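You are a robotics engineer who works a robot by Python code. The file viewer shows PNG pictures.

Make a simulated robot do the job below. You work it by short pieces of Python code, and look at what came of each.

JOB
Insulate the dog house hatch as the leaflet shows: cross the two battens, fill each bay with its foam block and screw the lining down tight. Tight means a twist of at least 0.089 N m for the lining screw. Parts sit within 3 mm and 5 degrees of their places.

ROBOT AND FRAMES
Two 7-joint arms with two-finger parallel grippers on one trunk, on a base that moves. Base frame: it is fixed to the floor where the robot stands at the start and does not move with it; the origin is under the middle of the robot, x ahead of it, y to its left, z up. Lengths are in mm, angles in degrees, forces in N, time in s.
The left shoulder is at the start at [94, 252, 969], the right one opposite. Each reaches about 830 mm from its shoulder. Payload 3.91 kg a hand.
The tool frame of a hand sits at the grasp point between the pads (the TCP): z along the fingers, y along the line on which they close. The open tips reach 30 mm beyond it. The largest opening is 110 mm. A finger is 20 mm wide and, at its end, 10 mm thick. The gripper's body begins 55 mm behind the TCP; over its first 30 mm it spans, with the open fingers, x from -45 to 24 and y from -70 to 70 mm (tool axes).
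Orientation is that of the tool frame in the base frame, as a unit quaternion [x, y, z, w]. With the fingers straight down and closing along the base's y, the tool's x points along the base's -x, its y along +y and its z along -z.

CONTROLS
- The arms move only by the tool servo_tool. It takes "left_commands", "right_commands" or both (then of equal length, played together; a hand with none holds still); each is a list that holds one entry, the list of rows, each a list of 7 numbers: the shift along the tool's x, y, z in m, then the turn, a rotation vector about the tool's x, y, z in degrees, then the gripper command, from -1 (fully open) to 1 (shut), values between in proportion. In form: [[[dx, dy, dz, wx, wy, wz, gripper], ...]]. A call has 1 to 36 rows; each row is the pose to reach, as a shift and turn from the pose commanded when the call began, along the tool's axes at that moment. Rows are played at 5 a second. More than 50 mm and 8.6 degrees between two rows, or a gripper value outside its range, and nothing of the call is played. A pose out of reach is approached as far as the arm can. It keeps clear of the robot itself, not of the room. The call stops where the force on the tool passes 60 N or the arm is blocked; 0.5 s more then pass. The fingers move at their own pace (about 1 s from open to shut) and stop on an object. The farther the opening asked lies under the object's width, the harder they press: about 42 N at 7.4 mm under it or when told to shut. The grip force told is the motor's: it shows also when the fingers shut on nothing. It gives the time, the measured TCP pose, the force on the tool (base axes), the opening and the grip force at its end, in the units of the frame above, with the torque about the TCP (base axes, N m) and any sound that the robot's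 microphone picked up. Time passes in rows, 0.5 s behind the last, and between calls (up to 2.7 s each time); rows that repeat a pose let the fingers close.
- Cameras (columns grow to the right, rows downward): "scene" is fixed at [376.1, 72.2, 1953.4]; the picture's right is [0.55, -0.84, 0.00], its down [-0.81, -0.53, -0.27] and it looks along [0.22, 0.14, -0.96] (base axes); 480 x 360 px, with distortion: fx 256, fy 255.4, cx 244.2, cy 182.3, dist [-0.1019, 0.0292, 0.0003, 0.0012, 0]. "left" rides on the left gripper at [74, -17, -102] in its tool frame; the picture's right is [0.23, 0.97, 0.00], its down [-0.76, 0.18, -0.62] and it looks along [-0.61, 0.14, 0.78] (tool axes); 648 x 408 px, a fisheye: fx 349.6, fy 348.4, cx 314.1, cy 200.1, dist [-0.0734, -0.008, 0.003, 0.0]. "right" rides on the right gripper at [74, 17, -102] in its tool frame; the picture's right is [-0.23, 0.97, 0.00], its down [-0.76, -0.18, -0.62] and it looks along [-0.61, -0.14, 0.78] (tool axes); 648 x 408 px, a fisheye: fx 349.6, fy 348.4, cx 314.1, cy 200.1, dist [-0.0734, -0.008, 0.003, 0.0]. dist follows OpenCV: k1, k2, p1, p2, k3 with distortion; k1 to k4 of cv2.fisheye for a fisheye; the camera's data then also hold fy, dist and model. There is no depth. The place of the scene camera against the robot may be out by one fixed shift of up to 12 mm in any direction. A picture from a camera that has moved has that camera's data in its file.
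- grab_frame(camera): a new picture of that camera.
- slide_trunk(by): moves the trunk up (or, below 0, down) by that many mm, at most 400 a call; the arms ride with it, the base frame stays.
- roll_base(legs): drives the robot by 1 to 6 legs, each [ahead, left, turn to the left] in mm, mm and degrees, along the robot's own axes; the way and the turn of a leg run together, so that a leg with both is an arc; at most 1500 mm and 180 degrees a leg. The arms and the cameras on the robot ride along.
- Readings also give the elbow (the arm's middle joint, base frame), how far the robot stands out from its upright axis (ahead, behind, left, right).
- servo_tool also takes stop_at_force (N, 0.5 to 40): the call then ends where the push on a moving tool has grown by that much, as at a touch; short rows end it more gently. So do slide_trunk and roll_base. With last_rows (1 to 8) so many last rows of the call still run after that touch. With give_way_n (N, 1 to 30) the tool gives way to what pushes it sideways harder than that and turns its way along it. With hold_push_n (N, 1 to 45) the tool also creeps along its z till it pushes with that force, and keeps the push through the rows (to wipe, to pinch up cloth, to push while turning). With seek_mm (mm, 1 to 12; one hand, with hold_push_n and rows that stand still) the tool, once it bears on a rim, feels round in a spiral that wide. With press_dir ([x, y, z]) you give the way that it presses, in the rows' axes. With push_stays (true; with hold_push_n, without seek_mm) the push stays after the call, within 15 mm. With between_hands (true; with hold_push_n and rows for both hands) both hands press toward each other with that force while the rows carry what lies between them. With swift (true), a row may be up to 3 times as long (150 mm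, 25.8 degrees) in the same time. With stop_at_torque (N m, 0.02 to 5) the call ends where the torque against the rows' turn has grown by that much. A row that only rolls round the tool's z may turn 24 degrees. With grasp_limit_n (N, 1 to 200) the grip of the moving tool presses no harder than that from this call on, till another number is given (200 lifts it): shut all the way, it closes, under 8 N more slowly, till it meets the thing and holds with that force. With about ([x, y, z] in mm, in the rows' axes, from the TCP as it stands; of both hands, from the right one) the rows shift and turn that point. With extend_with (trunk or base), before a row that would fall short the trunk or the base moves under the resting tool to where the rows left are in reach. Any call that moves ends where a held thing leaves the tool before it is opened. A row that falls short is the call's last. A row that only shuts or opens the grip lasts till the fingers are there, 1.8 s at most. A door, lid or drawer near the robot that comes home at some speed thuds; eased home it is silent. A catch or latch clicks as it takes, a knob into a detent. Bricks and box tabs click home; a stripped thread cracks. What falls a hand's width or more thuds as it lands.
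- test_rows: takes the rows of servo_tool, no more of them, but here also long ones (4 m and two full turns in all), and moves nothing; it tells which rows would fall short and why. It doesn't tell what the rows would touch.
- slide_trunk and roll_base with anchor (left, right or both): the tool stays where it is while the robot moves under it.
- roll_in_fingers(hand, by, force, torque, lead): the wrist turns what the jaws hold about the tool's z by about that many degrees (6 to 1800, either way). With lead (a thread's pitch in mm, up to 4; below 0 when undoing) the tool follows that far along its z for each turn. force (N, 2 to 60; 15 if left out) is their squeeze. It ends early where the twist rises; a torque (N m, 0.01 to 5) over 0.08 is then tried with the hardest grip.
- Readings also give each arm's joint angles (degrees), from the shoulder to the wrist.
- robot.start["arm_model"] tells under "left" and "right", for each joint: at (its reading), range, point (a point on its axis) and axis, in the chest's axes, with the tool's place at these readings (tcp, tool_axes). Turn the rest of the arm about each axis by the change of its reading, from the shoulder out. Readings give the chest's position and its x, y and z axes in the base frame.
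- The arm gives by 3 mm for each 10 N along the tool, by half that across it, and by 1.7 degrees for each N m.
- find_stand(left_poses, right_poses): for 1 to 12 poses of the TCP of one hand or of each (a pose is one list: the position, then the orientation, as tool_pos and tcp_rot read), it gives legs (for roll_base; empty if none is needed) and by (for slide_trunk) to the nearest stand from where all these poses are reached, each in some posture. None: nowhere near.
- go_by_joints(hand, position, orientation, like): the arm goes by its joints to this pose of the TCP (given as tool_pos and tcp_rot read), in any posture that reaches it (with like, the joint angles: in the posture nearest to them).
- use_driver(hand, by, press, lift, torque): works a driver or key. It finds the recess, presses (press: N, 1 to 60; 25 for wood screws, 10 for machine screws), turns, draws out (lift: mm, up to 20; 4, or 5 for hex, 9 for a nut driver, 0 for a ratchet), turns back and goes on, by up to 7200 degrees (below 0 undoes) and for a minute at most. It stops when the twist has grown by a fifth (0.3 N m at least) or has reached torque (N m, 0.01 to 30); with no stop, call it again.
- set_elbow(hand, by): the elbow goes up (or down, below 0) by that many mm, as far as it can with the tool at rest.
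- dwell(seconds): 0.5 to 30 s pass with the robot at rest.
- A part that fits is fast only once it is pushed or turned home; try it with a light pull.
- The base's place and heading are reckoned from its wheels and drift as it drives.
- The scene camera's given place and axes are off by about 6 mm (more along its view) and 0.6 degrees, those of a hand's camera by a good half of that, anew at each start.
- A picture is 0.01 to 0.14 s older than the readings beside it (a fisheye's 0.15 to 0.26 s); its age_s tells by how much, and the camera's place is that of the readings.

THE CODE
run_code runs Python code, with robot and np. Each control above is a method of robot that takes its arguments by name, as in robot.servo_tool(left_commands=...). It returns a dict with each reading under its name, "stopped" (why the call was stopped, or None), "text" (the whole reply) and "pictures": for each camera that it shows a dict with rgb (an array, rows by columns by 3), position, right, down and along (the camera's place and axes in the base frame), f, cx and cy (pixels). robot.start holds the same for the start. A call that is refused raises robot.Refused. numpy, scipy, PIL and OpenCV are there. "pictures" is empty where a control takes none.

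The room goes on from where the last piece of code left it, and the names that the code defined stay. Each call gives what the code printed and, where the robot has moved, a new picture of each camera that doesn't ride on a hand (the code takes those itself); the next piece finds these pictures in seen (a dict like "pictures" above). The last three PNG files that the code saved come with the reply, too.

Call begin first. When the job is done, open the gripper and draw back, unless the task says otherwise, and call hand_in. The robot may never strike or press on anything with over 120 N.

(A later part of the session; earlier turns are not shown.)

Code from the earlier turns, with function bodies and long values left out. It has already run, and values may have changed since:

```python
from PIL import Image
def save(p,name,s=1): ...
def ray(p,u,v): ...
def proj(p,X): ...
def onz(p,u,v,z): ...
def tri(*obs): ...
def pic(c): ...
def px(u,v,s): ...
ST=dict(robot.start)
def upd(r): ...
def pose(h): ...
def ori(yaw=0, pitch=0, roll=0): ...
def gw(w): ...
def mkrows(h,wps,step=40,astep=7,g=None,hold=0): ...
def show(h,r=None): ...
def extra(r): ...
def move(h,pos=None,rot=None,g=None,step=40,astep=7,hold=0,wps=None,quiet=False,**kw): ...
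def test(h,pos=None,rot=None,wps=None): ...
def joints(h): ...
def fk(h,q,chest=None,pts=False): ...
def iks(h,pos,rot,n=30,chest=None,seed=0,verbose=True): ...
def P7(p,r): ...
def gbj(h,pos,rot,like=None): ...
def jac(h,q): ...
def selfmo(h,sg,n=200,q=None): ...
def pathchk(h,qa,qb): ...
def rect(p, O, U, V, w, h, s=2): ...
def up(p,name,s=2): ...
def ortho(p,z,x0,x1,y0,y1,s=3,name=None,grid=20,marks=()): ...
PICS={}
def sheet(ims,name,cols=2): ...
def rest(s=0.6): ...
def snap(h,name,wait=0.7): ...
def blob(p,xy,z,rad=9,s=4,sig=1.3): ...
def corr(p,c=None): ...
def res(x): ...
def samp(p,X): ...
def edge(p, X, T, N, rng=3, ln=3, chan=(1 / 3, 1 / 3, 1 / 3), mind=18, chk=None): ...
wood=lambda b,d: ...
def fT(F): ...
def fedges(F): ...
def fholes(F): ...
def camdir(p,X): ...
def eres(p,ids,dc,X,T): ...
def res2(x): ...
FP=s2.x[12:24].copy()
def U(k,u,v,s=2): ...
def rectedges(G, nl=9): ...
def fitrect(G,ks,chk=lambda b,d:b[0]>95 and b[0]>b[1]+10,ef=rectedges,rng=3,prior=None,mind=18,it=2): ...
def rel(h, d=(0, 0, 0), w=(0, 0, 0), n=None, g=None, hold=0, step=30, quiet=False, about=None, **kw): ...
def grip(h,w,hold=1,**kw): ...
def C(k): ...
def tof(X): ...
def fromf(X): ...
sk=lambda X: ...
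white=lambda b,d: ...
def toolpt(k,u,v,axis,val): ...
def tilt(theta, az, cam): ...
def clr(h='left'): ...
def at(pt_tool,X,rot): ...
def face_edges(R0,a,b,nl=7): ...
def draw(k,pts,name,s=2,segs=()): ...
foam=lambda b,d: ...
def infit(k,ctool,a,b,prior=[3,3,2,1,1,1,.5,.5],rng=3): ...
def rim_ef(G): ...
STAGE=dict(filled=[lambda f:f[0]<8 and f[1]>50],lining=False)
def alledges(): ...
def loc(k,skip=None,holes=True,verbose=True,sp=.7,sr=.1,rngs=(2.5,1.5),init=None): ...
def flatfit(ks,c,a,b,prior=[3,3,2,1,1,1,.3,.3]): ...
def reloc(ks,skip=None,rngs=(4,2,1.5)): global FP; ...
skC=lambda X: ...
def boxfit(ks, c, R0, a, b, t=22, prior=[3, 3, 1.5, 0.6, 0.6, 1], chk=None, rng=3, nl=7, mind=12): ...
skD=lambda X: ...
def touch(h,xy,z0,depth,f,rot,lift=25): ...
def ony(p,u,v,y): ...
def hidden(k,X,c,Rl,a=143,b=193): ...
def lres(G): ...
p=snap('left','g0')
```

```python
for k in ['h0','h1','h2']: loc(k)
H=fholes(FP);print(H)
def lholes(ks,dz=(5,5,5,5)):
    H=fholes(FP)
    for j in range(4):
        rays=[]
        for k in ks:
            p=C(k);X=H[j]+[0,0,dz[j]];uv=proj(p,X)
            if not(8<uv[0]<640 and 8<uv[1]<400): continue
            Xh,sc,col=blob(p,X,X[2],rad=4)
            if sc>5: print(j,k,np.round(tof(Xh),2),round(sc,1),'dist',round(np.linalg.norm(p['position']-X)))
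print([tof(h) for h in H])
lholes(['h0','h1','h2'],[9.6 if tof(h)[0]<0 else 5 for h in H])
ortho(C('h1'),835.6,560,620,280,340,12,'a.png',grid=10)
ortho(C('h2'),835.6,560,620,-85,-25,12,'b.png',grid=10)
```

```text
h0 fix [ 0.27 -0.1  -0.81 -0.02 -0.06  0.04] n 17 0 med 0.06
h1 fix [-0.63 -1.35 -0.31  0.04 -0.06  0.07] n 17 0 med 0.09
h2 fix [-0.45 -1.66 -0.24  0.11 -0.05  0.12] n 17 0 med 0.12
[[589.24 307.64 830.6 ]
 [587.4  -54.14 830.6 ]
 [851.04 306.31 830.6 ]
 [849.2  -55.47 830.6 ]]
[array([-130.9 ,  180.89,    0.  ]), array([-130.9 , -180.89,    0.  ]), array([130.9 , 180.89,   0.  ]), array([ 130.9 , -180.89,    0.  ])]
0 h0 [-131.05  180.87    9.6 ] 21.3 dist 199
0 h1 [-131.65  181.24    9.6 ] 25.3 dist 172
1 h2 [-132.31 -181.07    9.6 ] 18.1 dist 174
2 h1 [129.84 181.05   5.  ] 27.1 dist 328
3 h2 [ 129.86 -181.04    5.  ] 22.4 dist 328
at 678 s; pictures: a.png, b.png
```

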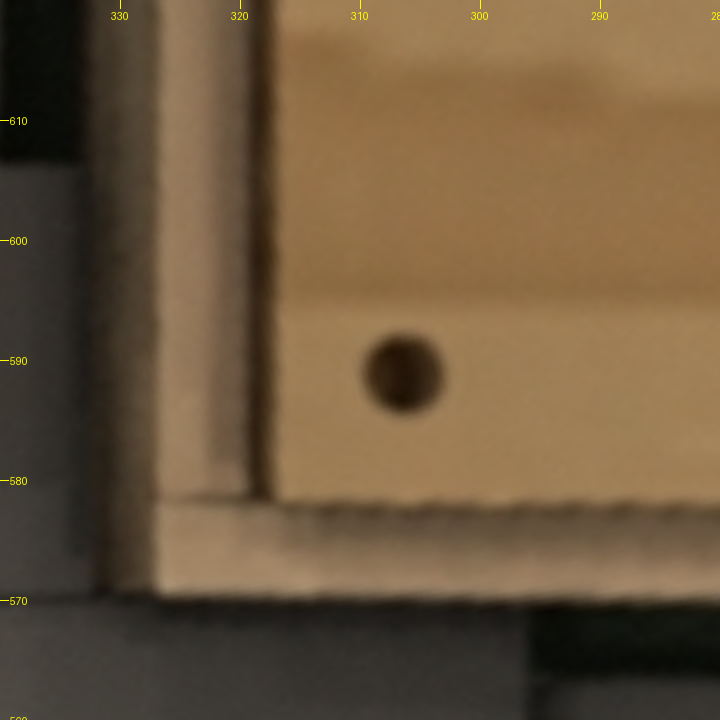

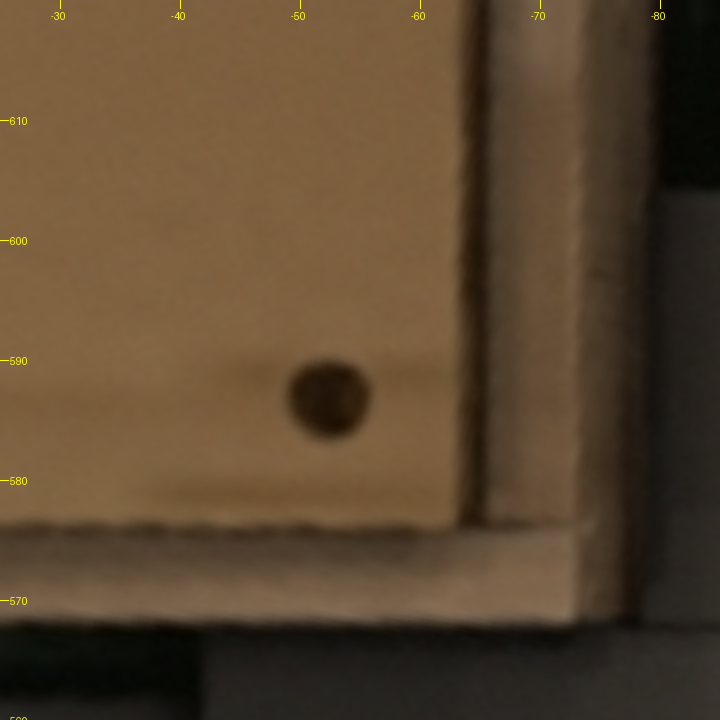

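```python
move('left',[615,250,930],ori(-90,0),quiet=True)
move('left',[630,135,900],ori(0,0),g=1,hold=2)
move('left',[630,135,876],ori(0,0),step=12,hold=1)
rel('left',(0,0,-10),n=10,stop_at_force=4); rest(.6); show('left'); print(ST['left_mean force'])
snap('right','h3',0); loc('h3'); lholes(['h3'],[9.6 if tof(h)[0]<0 else 5 for h in H]); up(PICS['h3'],'b.png')
```

```text
left t 682.5 pos [628.7 136.4 900.4] ypr [ 0.1 -0.1 -0.1] F [0.6, -0.6, 0.3] M [0.01, 0.03, 0.01] w 0.0 gf 31.4 stop None
   > left_mean force: [0.24, -0.12, -0.1]
   > right_mean force: [0.17, 0.31, 0.08]
   > left joints allow a turn about the tool's z of: [240.0, -120.0]
left t 683.4 pos [630.6 135.3 876.1] ypr [-0.  -0.1 -0.1] F [0.1, -0.2, -0.2] M [-0.01, -0.01, -0.02] w 0.0 gf 31.5 stop None
   > left joints allow a turn about the tool's z of: [240.0, -130.0]
left t 685.7 pos [629.9 135.1 869. ] ypr [-0.  -0.1 -0.1] F [-0.5, 0.6, -0.6] M [0.03, 0.0, -0.01] w 0.0 gf 31.8 stop stopped in row 9 (left hand): the force on the tool changed by as much as was asked; the commanded pose now lies on the row's line, as far along as the tool got
   > stopped in row 9 (left hand): the force on the tool changed by as much as was asked; the commanded pose now lies on the row's line, as far along as the tool got
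left t 686.3 pos [630.  135.2 869. ] ypr [-0.  -0.1 -0.1] F [0.9, -0.7, 0.4] M [0.01, -0.02, 0.0] w 0.0 gf 31.6 stop None
[-0.17, -0.21, 0.45]
h3 fix [-0.44 -1.78 -0.3   0.1  -0.05  0.1 ] n 17 0 med 0.11
1 h3 [-131.99 -181.11    9.6 ] 16.3 dist 174
3 h3 [ 130.01 -181.06    5.  ] 21.9 dist 328
at 686 s; pictures: scene, b.png
```

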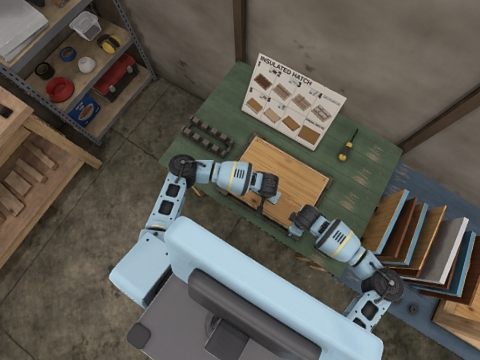

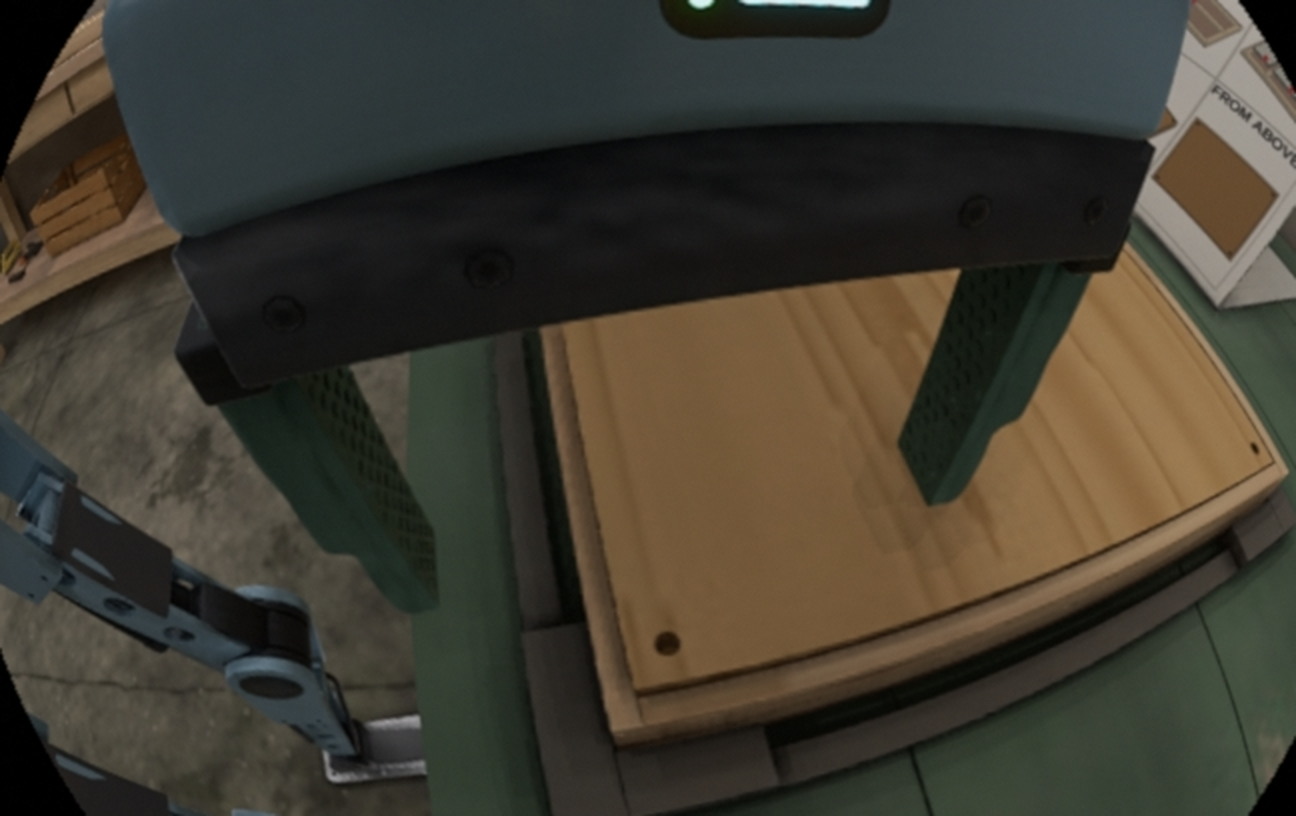

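```python
rel('left',(0,0,-2),n=2,hold=2); print(ST['left_mean force'])
rel('left',(2,0,0),n=4,hold=2); print(ST['left_mean force'])
snap('right','h3',.5); loc('h3'); lholes(['h3'],[9.6 if tof(h)[0]<0 else 5 for h in H]); up(PICS['h3'],'b.png')
```

```text
left t 687.2 pos [630.1 135.2 868.9] ypr [-0.  -0.1 -0.1] F [-0.6, 1.2, 5.7] M [0.03, 0.04, -0.03] w 0.0 gf 31.8 stop None
   > left_mean force: [-0.44, 0.27, 4.89]
   > right_mean force: [0.43, -0.19, 0.26]
[-0.44, 0.27, 4.89]
left t 688.5 pos [630.3 134.4 868.5] ypr [-0.3 -0.   0. ] F [-2.7, -0.1, 5.0] M [-0.01, 0.16, -0.03] w 0.0 gf 31.3 stop None
   > left_mean force: [-2.99, 0.33, 4.56]
   > right_mean force: [0.02, 0.27, 0.03]
[-2.99, 0.33, 4.56]
h3 fix [-0.46 -1.8  -0.27  0.1  -0.06  0.1 ] n 17 0 med 0.1
1 h3 [-131.8  -180.96    9.6 ] 17.2 dist 174
3 h3 [ 130.14 -181.07    5.  ] 21.9 dist 328
at 689 s; pictures: scene, b.png
```

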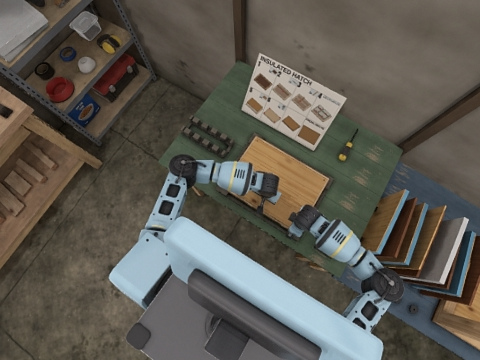

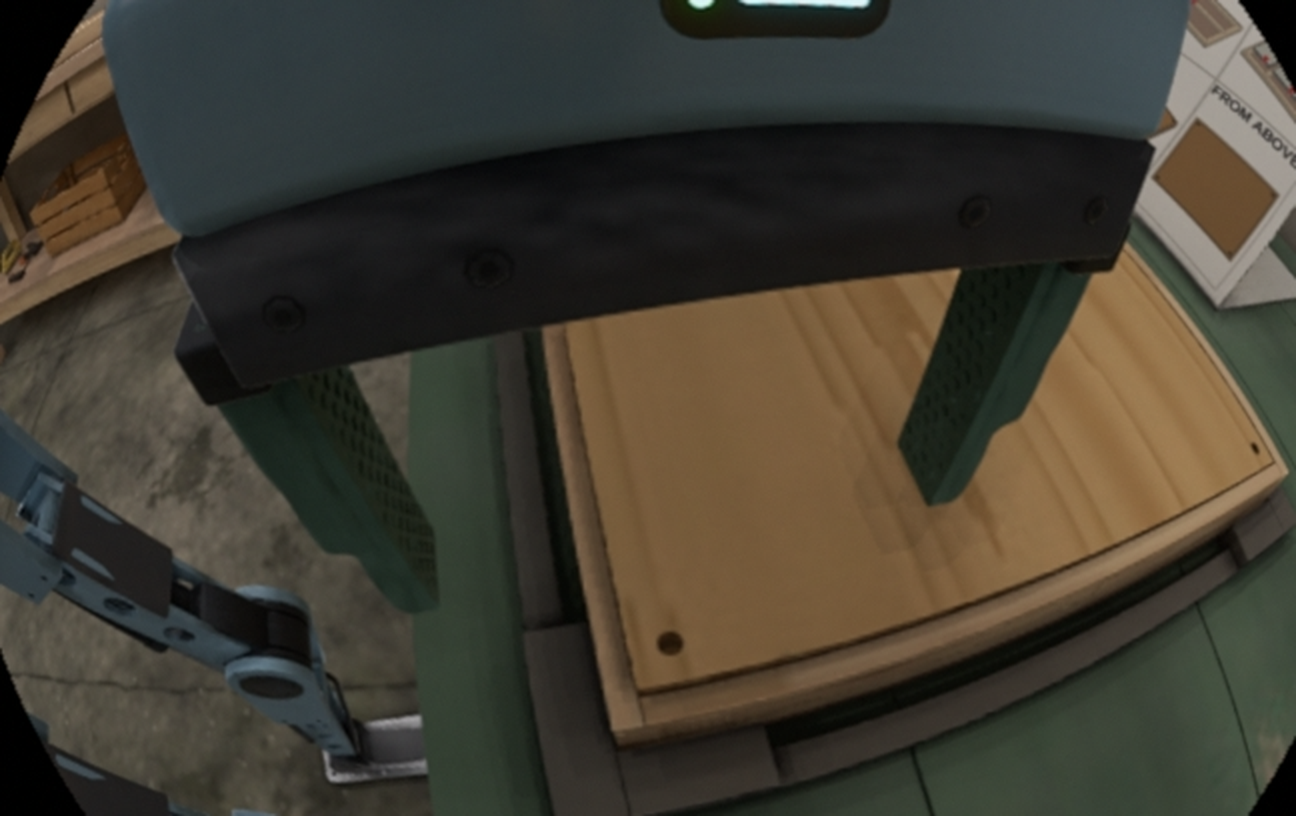

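```python
a=ortho(C('h2'),835.6,555,615,-95,-35,10);b=ortho(C('h3'),835.6,555,615,-95,-35,10)
Image.fromarray(np.concatenate([a,b],1)).save('a.png')
a=Image.fromarray(PICS['h2']['rgb']).rotate(180).crop((280,290,380,390)).resize((600,600),Image.BICUBIC);b=Image.fromarray(PICS['h3']['rgb']).rotate(180).crop((280,290,380,390)).resize((600,600),Image.BICUBIC)
Image.fromarray(np.concatenate([np.array(a),np.array(b)],1)).save('b.png')
print(PICS['h2']['tp'],PICS['h3']['tp'])
```

```text
[595.2 -37.8 900.4] [594.3 -39.1 900.3]
at 689 s; pictures: a.png, b.png
```

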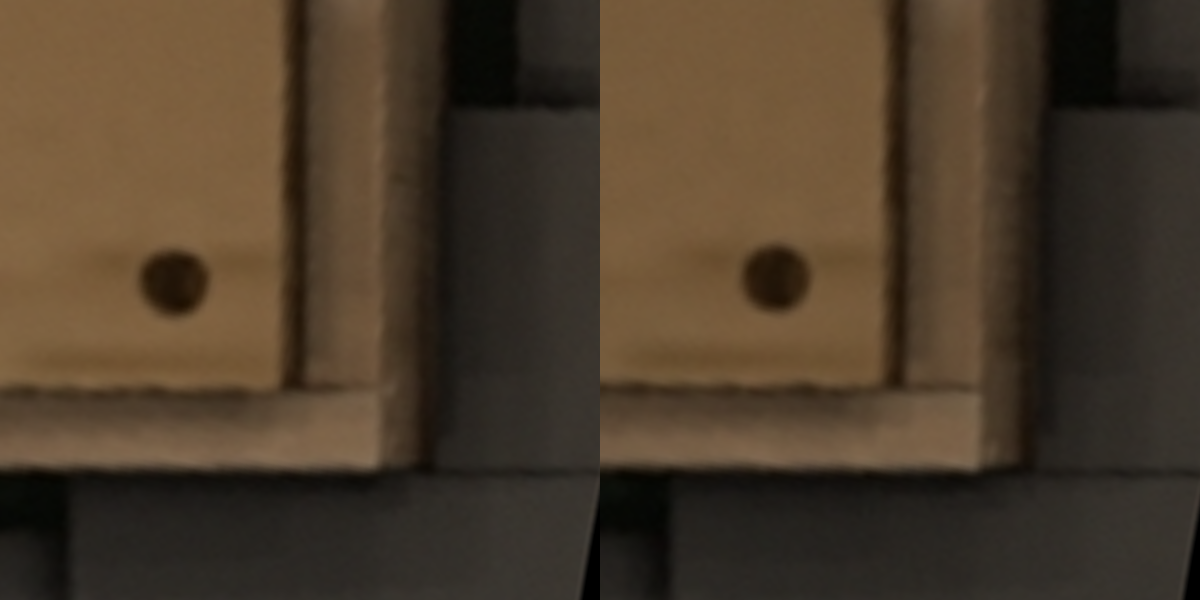

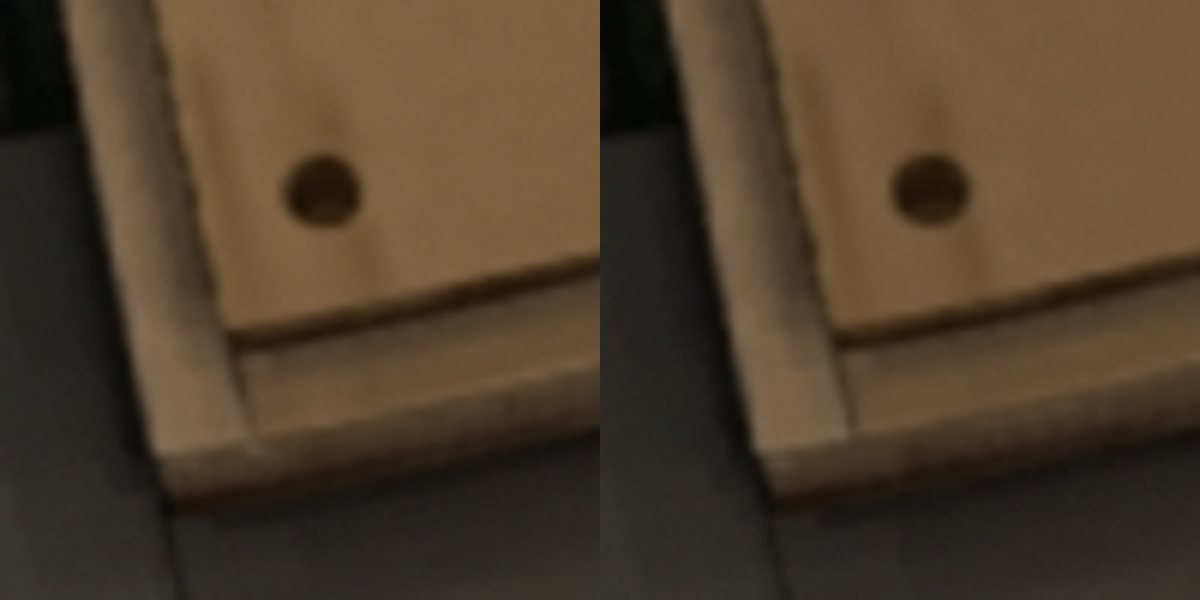

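```python
rel('left',(1.2,0,-.3),n=4,hold=2); print(ST['left_mean force'])
snap('right','h4',.5); loc('h4'); lholes(['h4'],[9.6 if tof(h)[0]<0 else 5 for h in H]); up(PICS['h4'],'b.png')
a=ortho(C('h3'),835.6,555,615,-95,-35,10);b=ortho(C('h4'),835.6,555,615,-95,-35,10)
Image.fromarray(np.concatenate([a,b],1)).save('a.png')
```

```text
left t 690.3 pos [632.5 134.3 868. ] ypr [-0.1  0.2  0.1] F [0.3, 0.1, -0.1] M [0.0, 0.01, 0.03] w 0.0 gf 31.8 stop None
   > left_mean force: [-0.07, 0.35, -0.03]
   > right_mean force: [0.06, 0.22, -0.32]
[-0.07, 0.35, -0.03]
h4 fix [-0.51 -1.8  -0.33  0.12 -0.05  0.06] n 17 0 med 0.12
1 h4 [-131.66 -182.      9.6 ] 16.0 dist 174
3 h4 [ 130.07 -181.21    5.  ] 22.6 dist 328
at 691 s; pictures: scene, b.png, a.png
```

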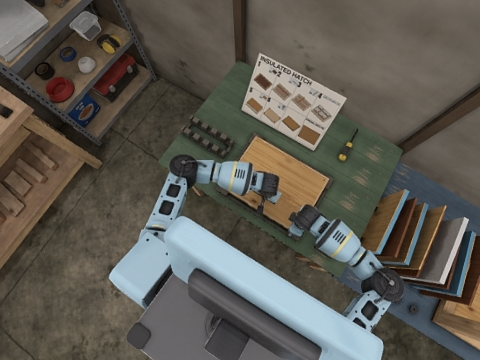

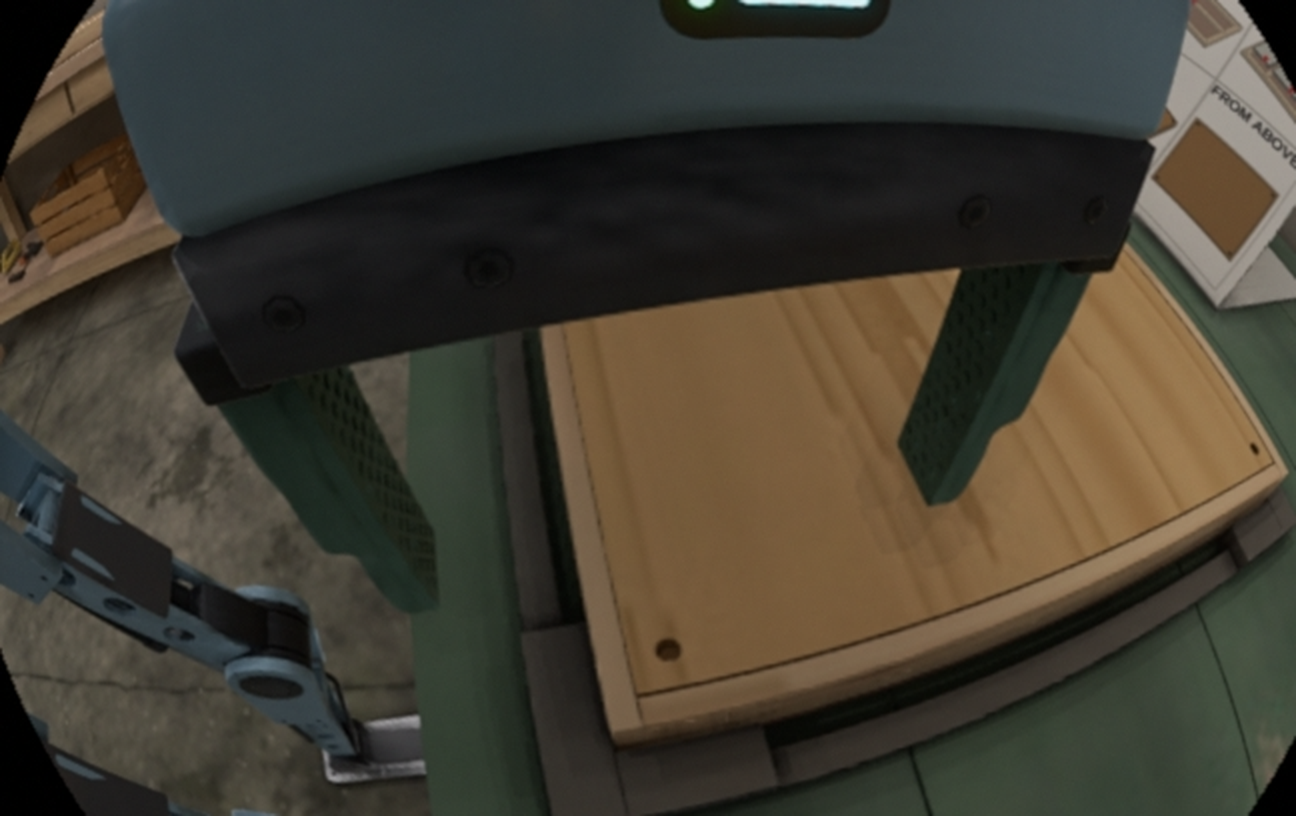

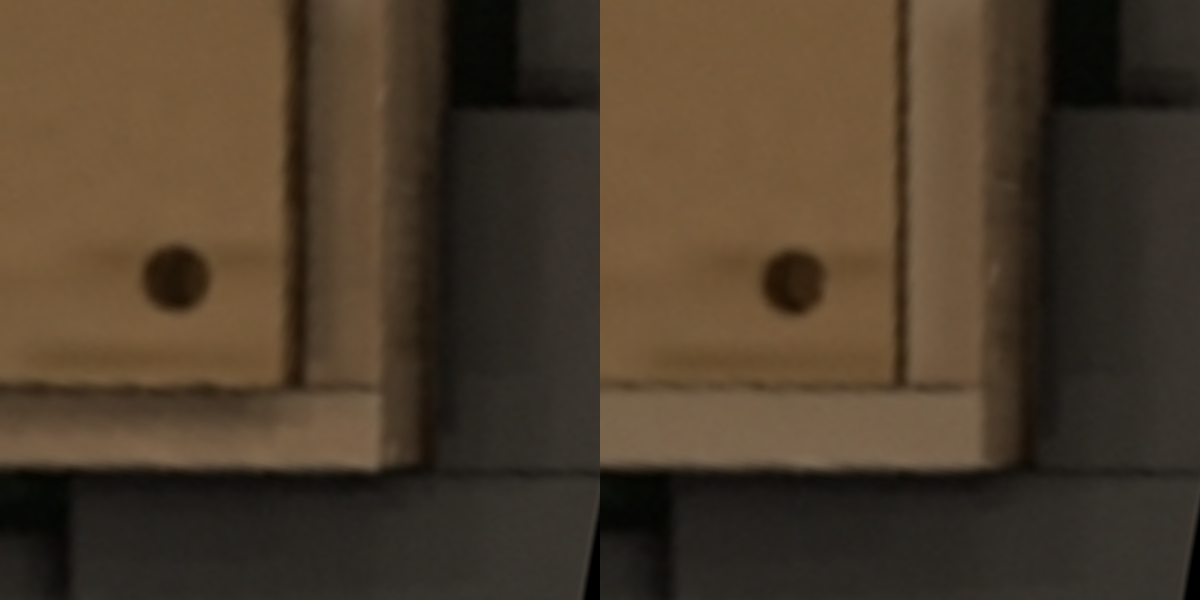

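```python
rel('left',(0,0,-6),n=8,stop_at_force=3,quiet=True); rest(.5); show('left'); print(ST['left_mean force'])
rel('left',(0,0,-2),n=2,hold=2); print(ST['left_mean force'])
rel('left',(2.0,0,0),n=4,hold=2); print(ST['left_mean force'])
snap('right','h5',.5); loc('h5'); lholes(['h4','h5'],[5]*4)
a=ortho(C('h4'),835.6,555,615,-95,-35,10);b=ortho(C('h5'),835.6,555,615,-95,-35,10)
Image.fromarray(np.concatenate([a,b],1)).save('a.png')
```

```text
left t 693.0 pos [631.8 136.9 864.3] ypr [-0.1  0.2  0.1] F [0.2, 0.4, 0.5] M [0.0, 0.03, 0.01] w 0.0 gf 32.0 stop None
[-0.02, -0.39, -0.37]
left t 693.9 pos [631.9 136.9 864.2] ypr [-0.1  0.2  0.1] F [0.0, 0.8, 4.6] M [-0.01, 0.05, 0.02] w 0.0 gf 31.6 stop None
   > left_mean force: [-0.57, 0.19, 4.6]
   > right_mean force: [0.2, 0.14, -0.33]
[-0.57, 0.19, 4.6]
left t 695.2 pos [632.1 136.8 864.2] ypr [-0.2 -0.   0.2] F [-3.7, 0.5, 5.4] M [0.03, 0.09, 0.03] w 0.0 gf 31.1 stop None
   > left_mean force: [-3.32, 1.46, 5.54]
   > right_mean force: [-0.2, 0.07, -0.41]
[-3.32, 1.46, 5.54]
h5 fix [-0.4  -1.84 -0.39  0.11 -0.05  0.08] n 17 0 med 0.13
1 h4 [-131.14 -180.29    5.  ] 15.3 dist 178
1 h5 [-130.84 -180.26    5.  ] 14.3 dist 178
3 h4 [ 130.07 -181.21    5.  ] 22.6 dist 328
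3 h5 [ 130.02 -181.43    5.  ] 20.9 dist 329
at 696 s; pictures: scene, a.png
```

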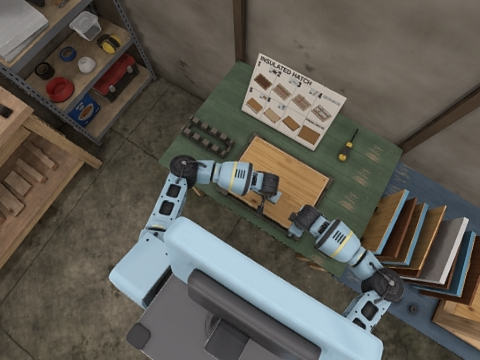

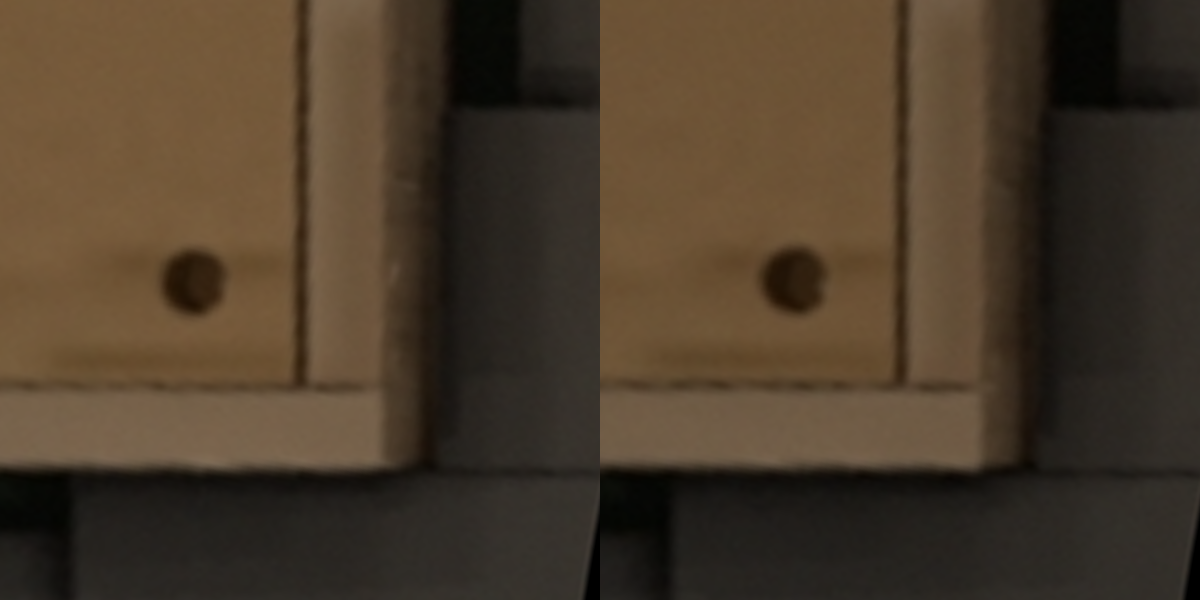

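```python
rel('left',(0.8,0,0),n=2,hold=2); print(ST['left_mean force'])
snap('right','h6',.5); loc('h6'); lholes(['h5','h6'],[5]*4)
rel('left',(-1.5,0,0),n=1,hold=1,quiet=True)
rel('left',(0,0,40),n=3)
move('left',[650,320,915],ori(0,0),g=-1,hold=1)
snap('left','h7'); loc('h7'); lholes(['h7'],[5]*4)
snap('right','h6',0); loc('h6'); lholes(['h6'],[5]*4)
a=ortho(C('h7'),835.6,560,620,280,340,10);b=ortho(C('h6'),835.6,555,615,-95,-35,10)
Image.fromarray(np.concatenate([a,b],1)).save('a.png'); up(PICS['h7'],'b.png')
```

```text
left t 696.6 pos [635.  135.4 865.4] ypr [-0.3 -0.   0.1] F [-2.7, -0.3, 5.2] M [-0.06, 0.1, -0.01] w 0.0 gf 31.9 stop None
   > left_mean force: [-3.04, -0.15, 5.25]
   > right_mean force: [0.19, 0.0, -0.12]
[-3.04, -0.15, 5.25]
h6 fix [-0.4  -1.87 -0.37  0.11 -0.05  0.07] n 17 0 med 0.1
1 h5 [-130.84 -180.26    5.  ] 14.3 dist 178
1 h6 [-130.86 -180.32    5.  ] 17.2 dist 178
3 h5 [ 130.02 -181.43    5.  ] 20.9 dist 329
3 h6 [ 130.76 -181.27    5.  ] 26.7 dist 329
left t 698.6 pos [634.5 136.6 904.4] ypr [-0.2  0.2  0. ] F [0.1, -0.2, 0.4] M [-0.03, 0.0, -0.01] w 0.0 gf 31.5 stop None
left t 700.3 pos [649.4 318.6 912.9] ypr [-0.2  0.1 -0.2] F [0.4, 0.3, 0.4] M [0.0, 0.01, 0.01] w 110.1 gf 0.1 stop None
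   > left joints allow a turn about the tool's z of: [220.0, -120.0]
h7 fix [ 0.48  0.39 -0.07 -0.02 -0.03  0.07] n 9 0 med 0.08
h6 fix [0.02 0.23 1.43 0.02 0.04 0.01] n 9 0 med 0.05
1 h6 [-130.04 -176.87    5.  ] 15.4 dist 177
3 h6 [ 130.96 -177.56    5.  ] 22.6 dist 327
at 701 s; pictures: scene, a.png, b.png
```

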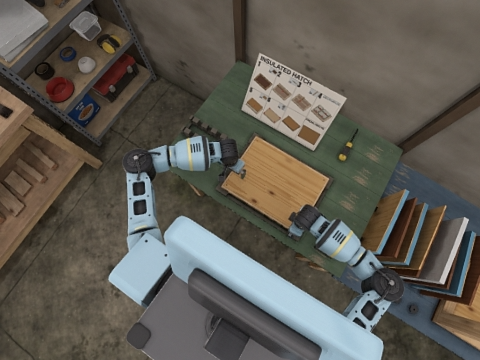

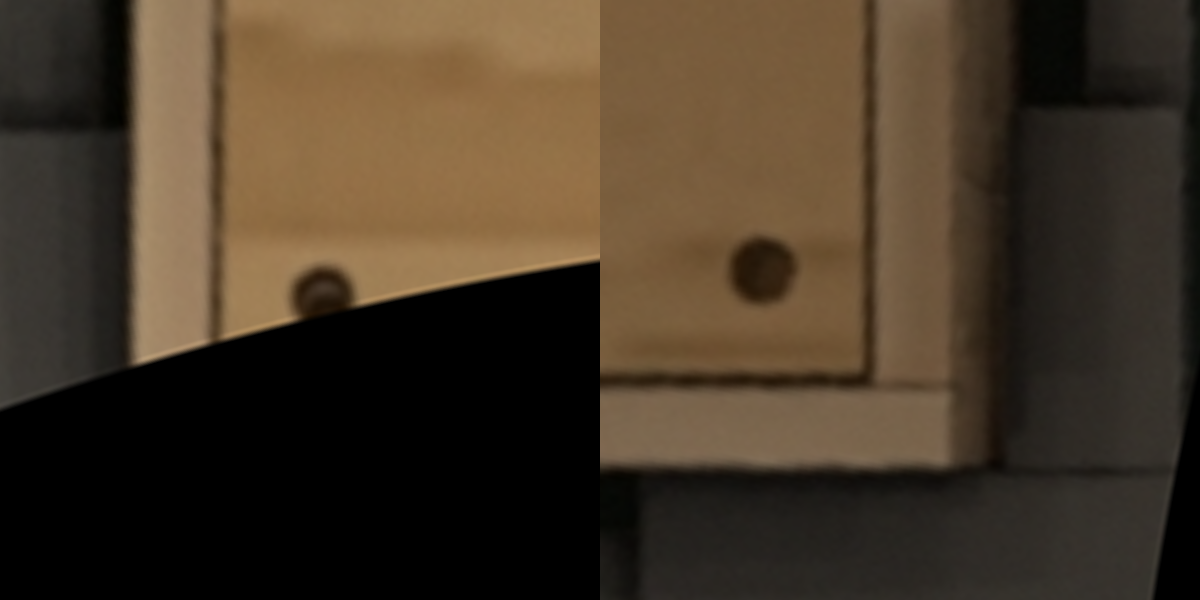

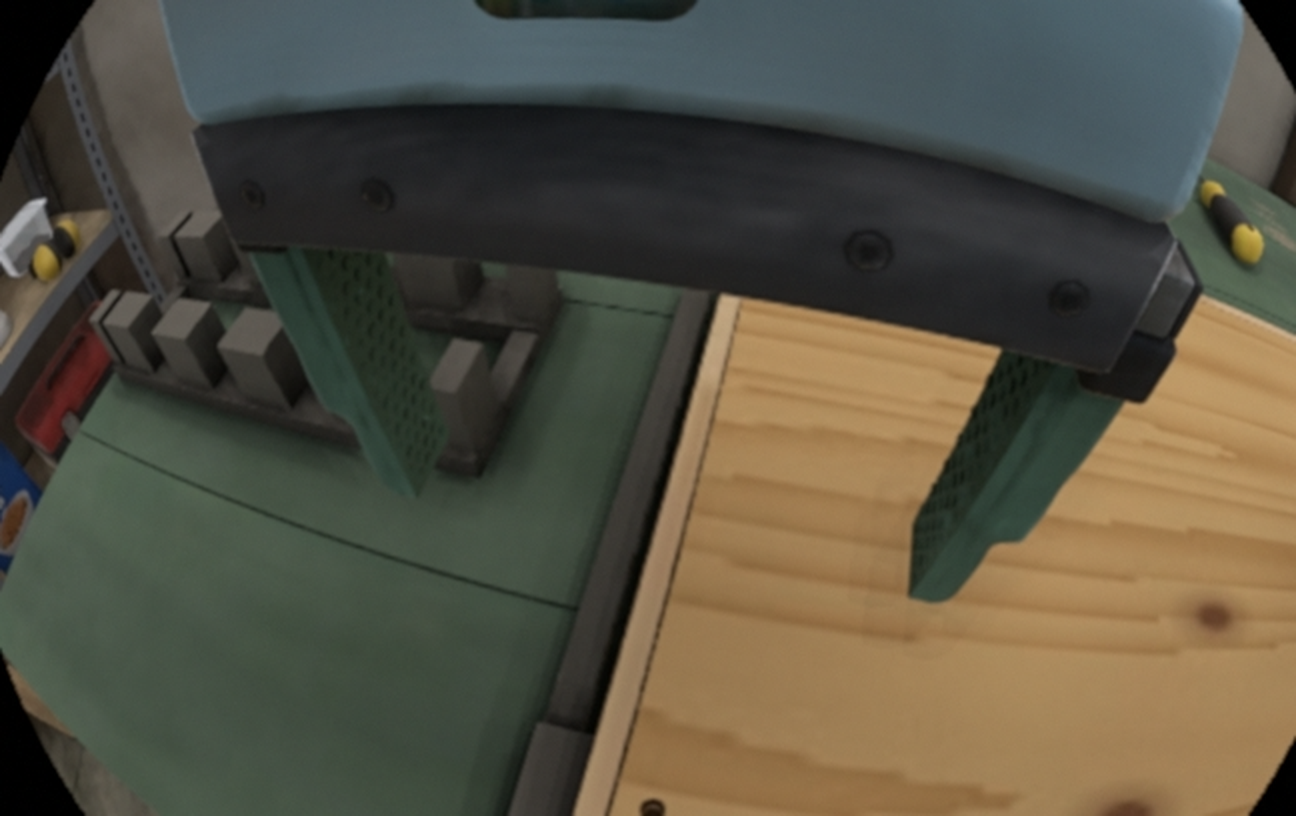

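```python
move('left',[640,320,1000],ori(0,0),quiet=True)
move('right',[600,-100,950],ori(60,0),quiet=True,grasp_limit_n=200)
move('right',[590,-210,930],ori(0,0),quiet=True)
move('right',[580,-212,885],ori(0,0))
snap('right','s0'); up(PICS['s0'],'a.png')
move('right',[610,-205,885],ori(0,0))
snap('right','s1'); up(PICS['s1'],'b.png')
```

```text
right t 706.5 pos [ 578.7 -212.8  885.5] ypr [ 0.1 -0.  -0.1] F [0.6, -0.6, -0.2] M [0.02, 0.0, 0.02] w 110.1 gf 0.0 stop None
   > right joints allow a turn about the tool's z of: [110.0, -240.0]
right t 707.9 pos [ 610.7 -205.5  883.2] ypr [-0.3  0.1  0.1] F [0.7, 0.5, -0.3] M [-0.03, -0.02, -0.05] w 110.1 gf 0.0 stop None
   > right joints allow a turn about the tool's z of: [110.0, -230.0]
at 709 s; pictures: scene, a.png, b.png
```

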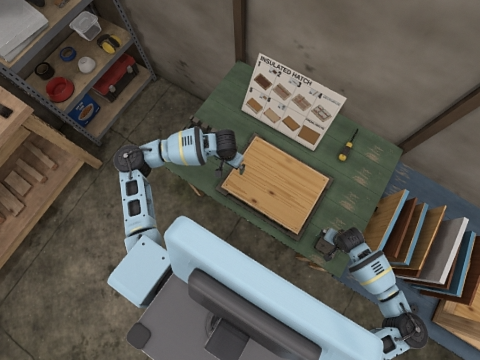

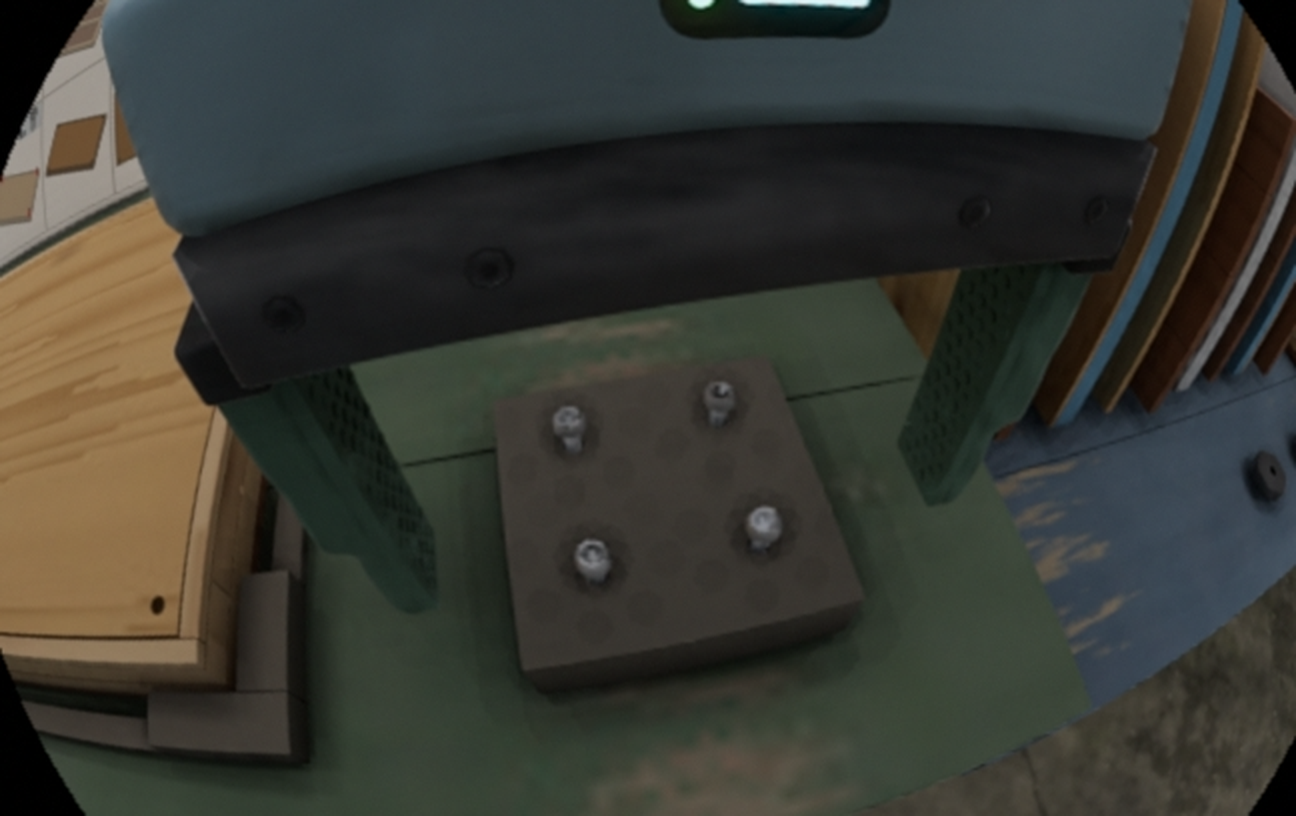

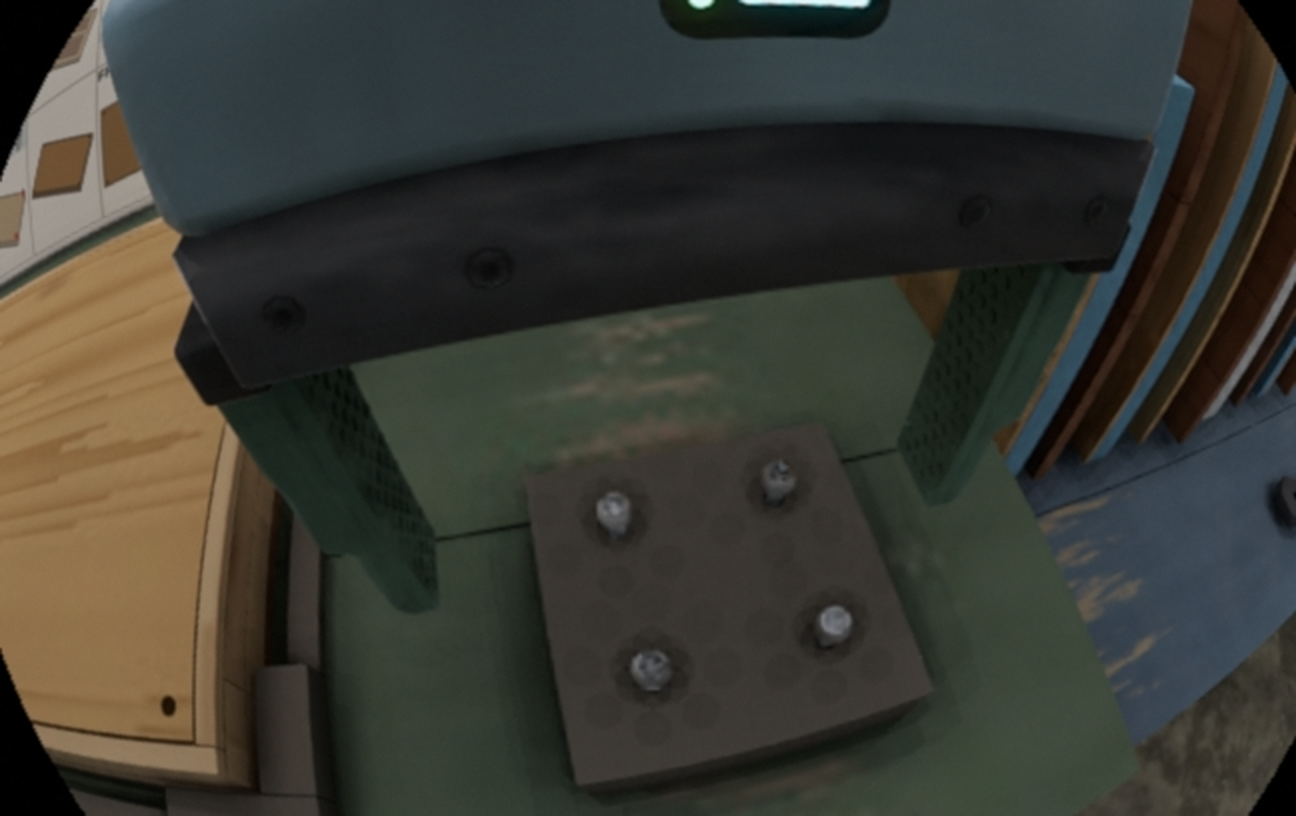

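```python
move('right',[560,-212,900],ori(0,20),quiet=True)
test('right',[545,-212,865],ori(0,50))
move('right',[545,-212,865],ori(0,50))
snap('right','s2'); up(PICS['s2'],'a.png')
def crop(k,X,half=25,s=12):
    p=C(k);u,v=proj(p,np.array(X,float));u=int(round(u));v=int(round(v))
    return Image.fromarray(p['rgb']).crop((u-half,v-half,u+half,v+half)).rotate(180).resize((2*half*s,2*half*s),Image.BICUBIC)
S0=np.array([(630,-191.8,833),(630,-235.7,833),(586.2,-191.6,833),(585.9,-235.5,833)])
W=Image.new('RGB',(1600,1200))
for i,k in enumerate(['s0','s1','s2']):
    for j in range(4): W.paste(crop(k,S0[j],20,10),(400*j,400*i))
W.save('b.png')
```

```text
every row is in reach
right t 711.1 pos [ 545.2 -212.8  865.9] ypr [ 0.7 49.8 -0.2] F [0.2, -0.2, -1.0] M [0.01, -0.05, 0.0] w 110.1 gf 0.0 stop None
   > right joints allow a turn about the tool's z of: [170.0, -300.0]
at 712 s; pictures: scene, a.png, b.png
```

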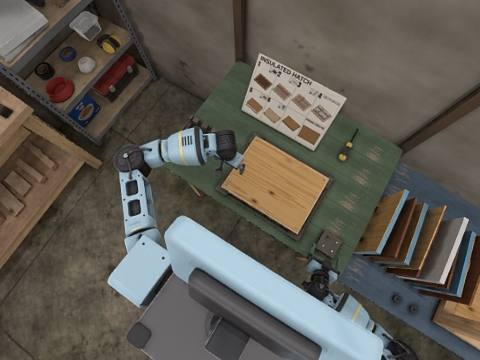

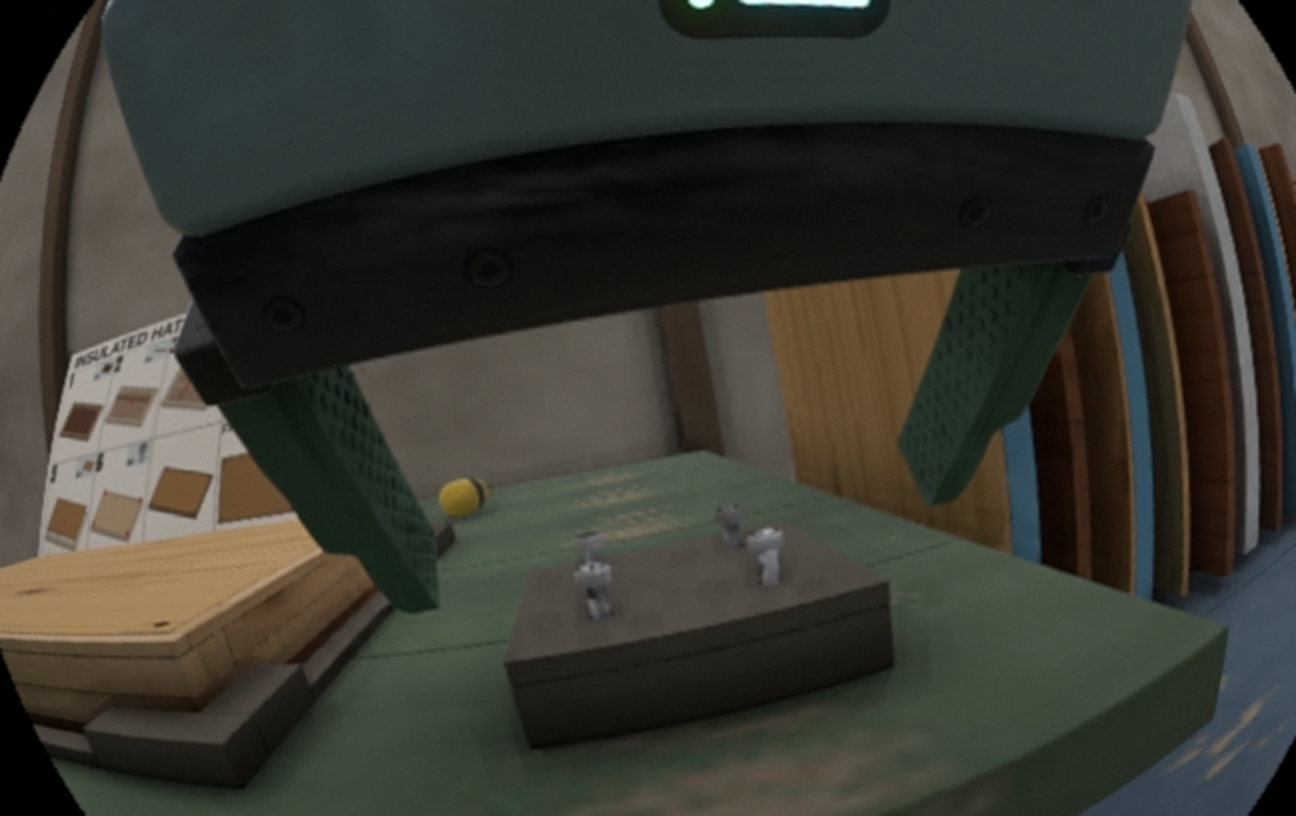

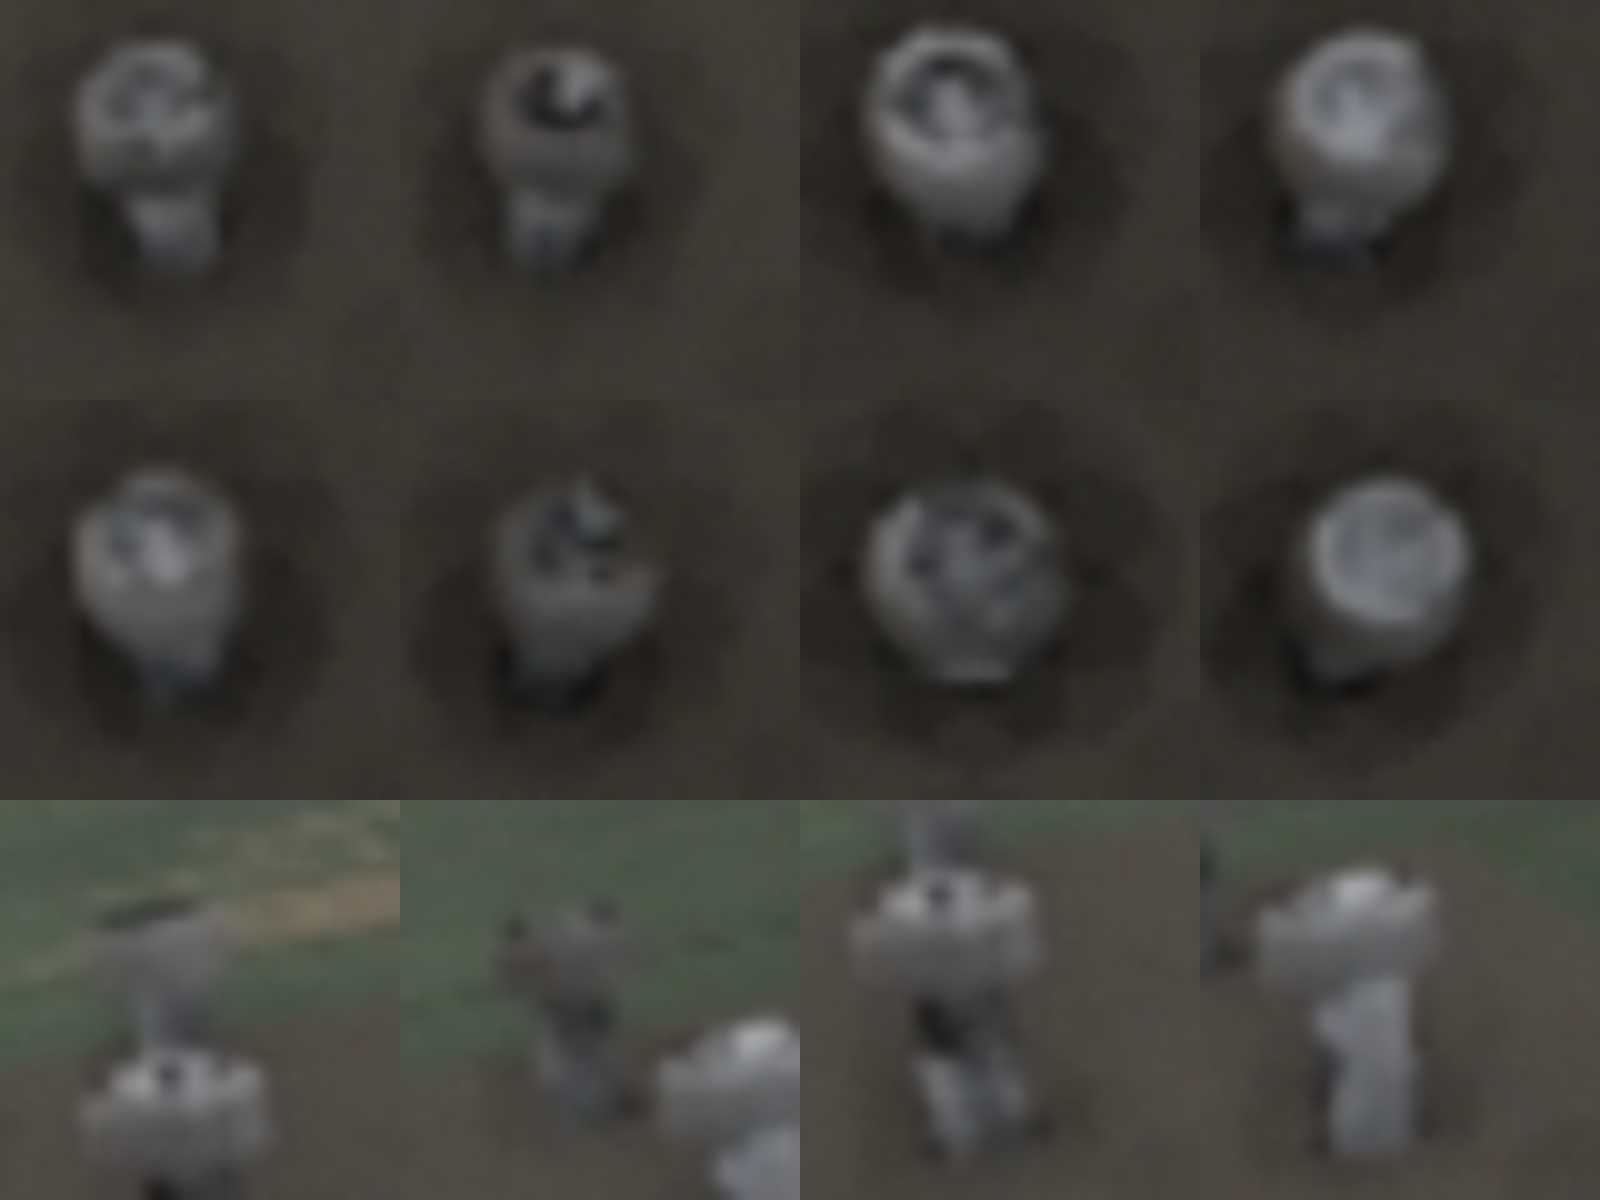

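```python
move('right',[560,-212,910],ori(0,20),quiet=True)
move('right',[590,-200,930],ori(0,0),quiet=True)
test('left',[850,330,930],ori(0,60))
move('left',[850,330,930],ori(0,60))
snap('left','l0'); up(PICS['l0'],'a.png')
```

```text
every row is in reach
left t 716.4 pos [849.2 330.7 931.4] ypr [ 0.  60.1  0. ] F [-0.2, -0.6, -0.6] M [-0.01, 0.0, -0.01] w 110.1 gf 0.0 stop None
   > left joints allow a turn about the tool's z of: [300.0, -200.0]
at 717 s; pictures: scene, a.png
```

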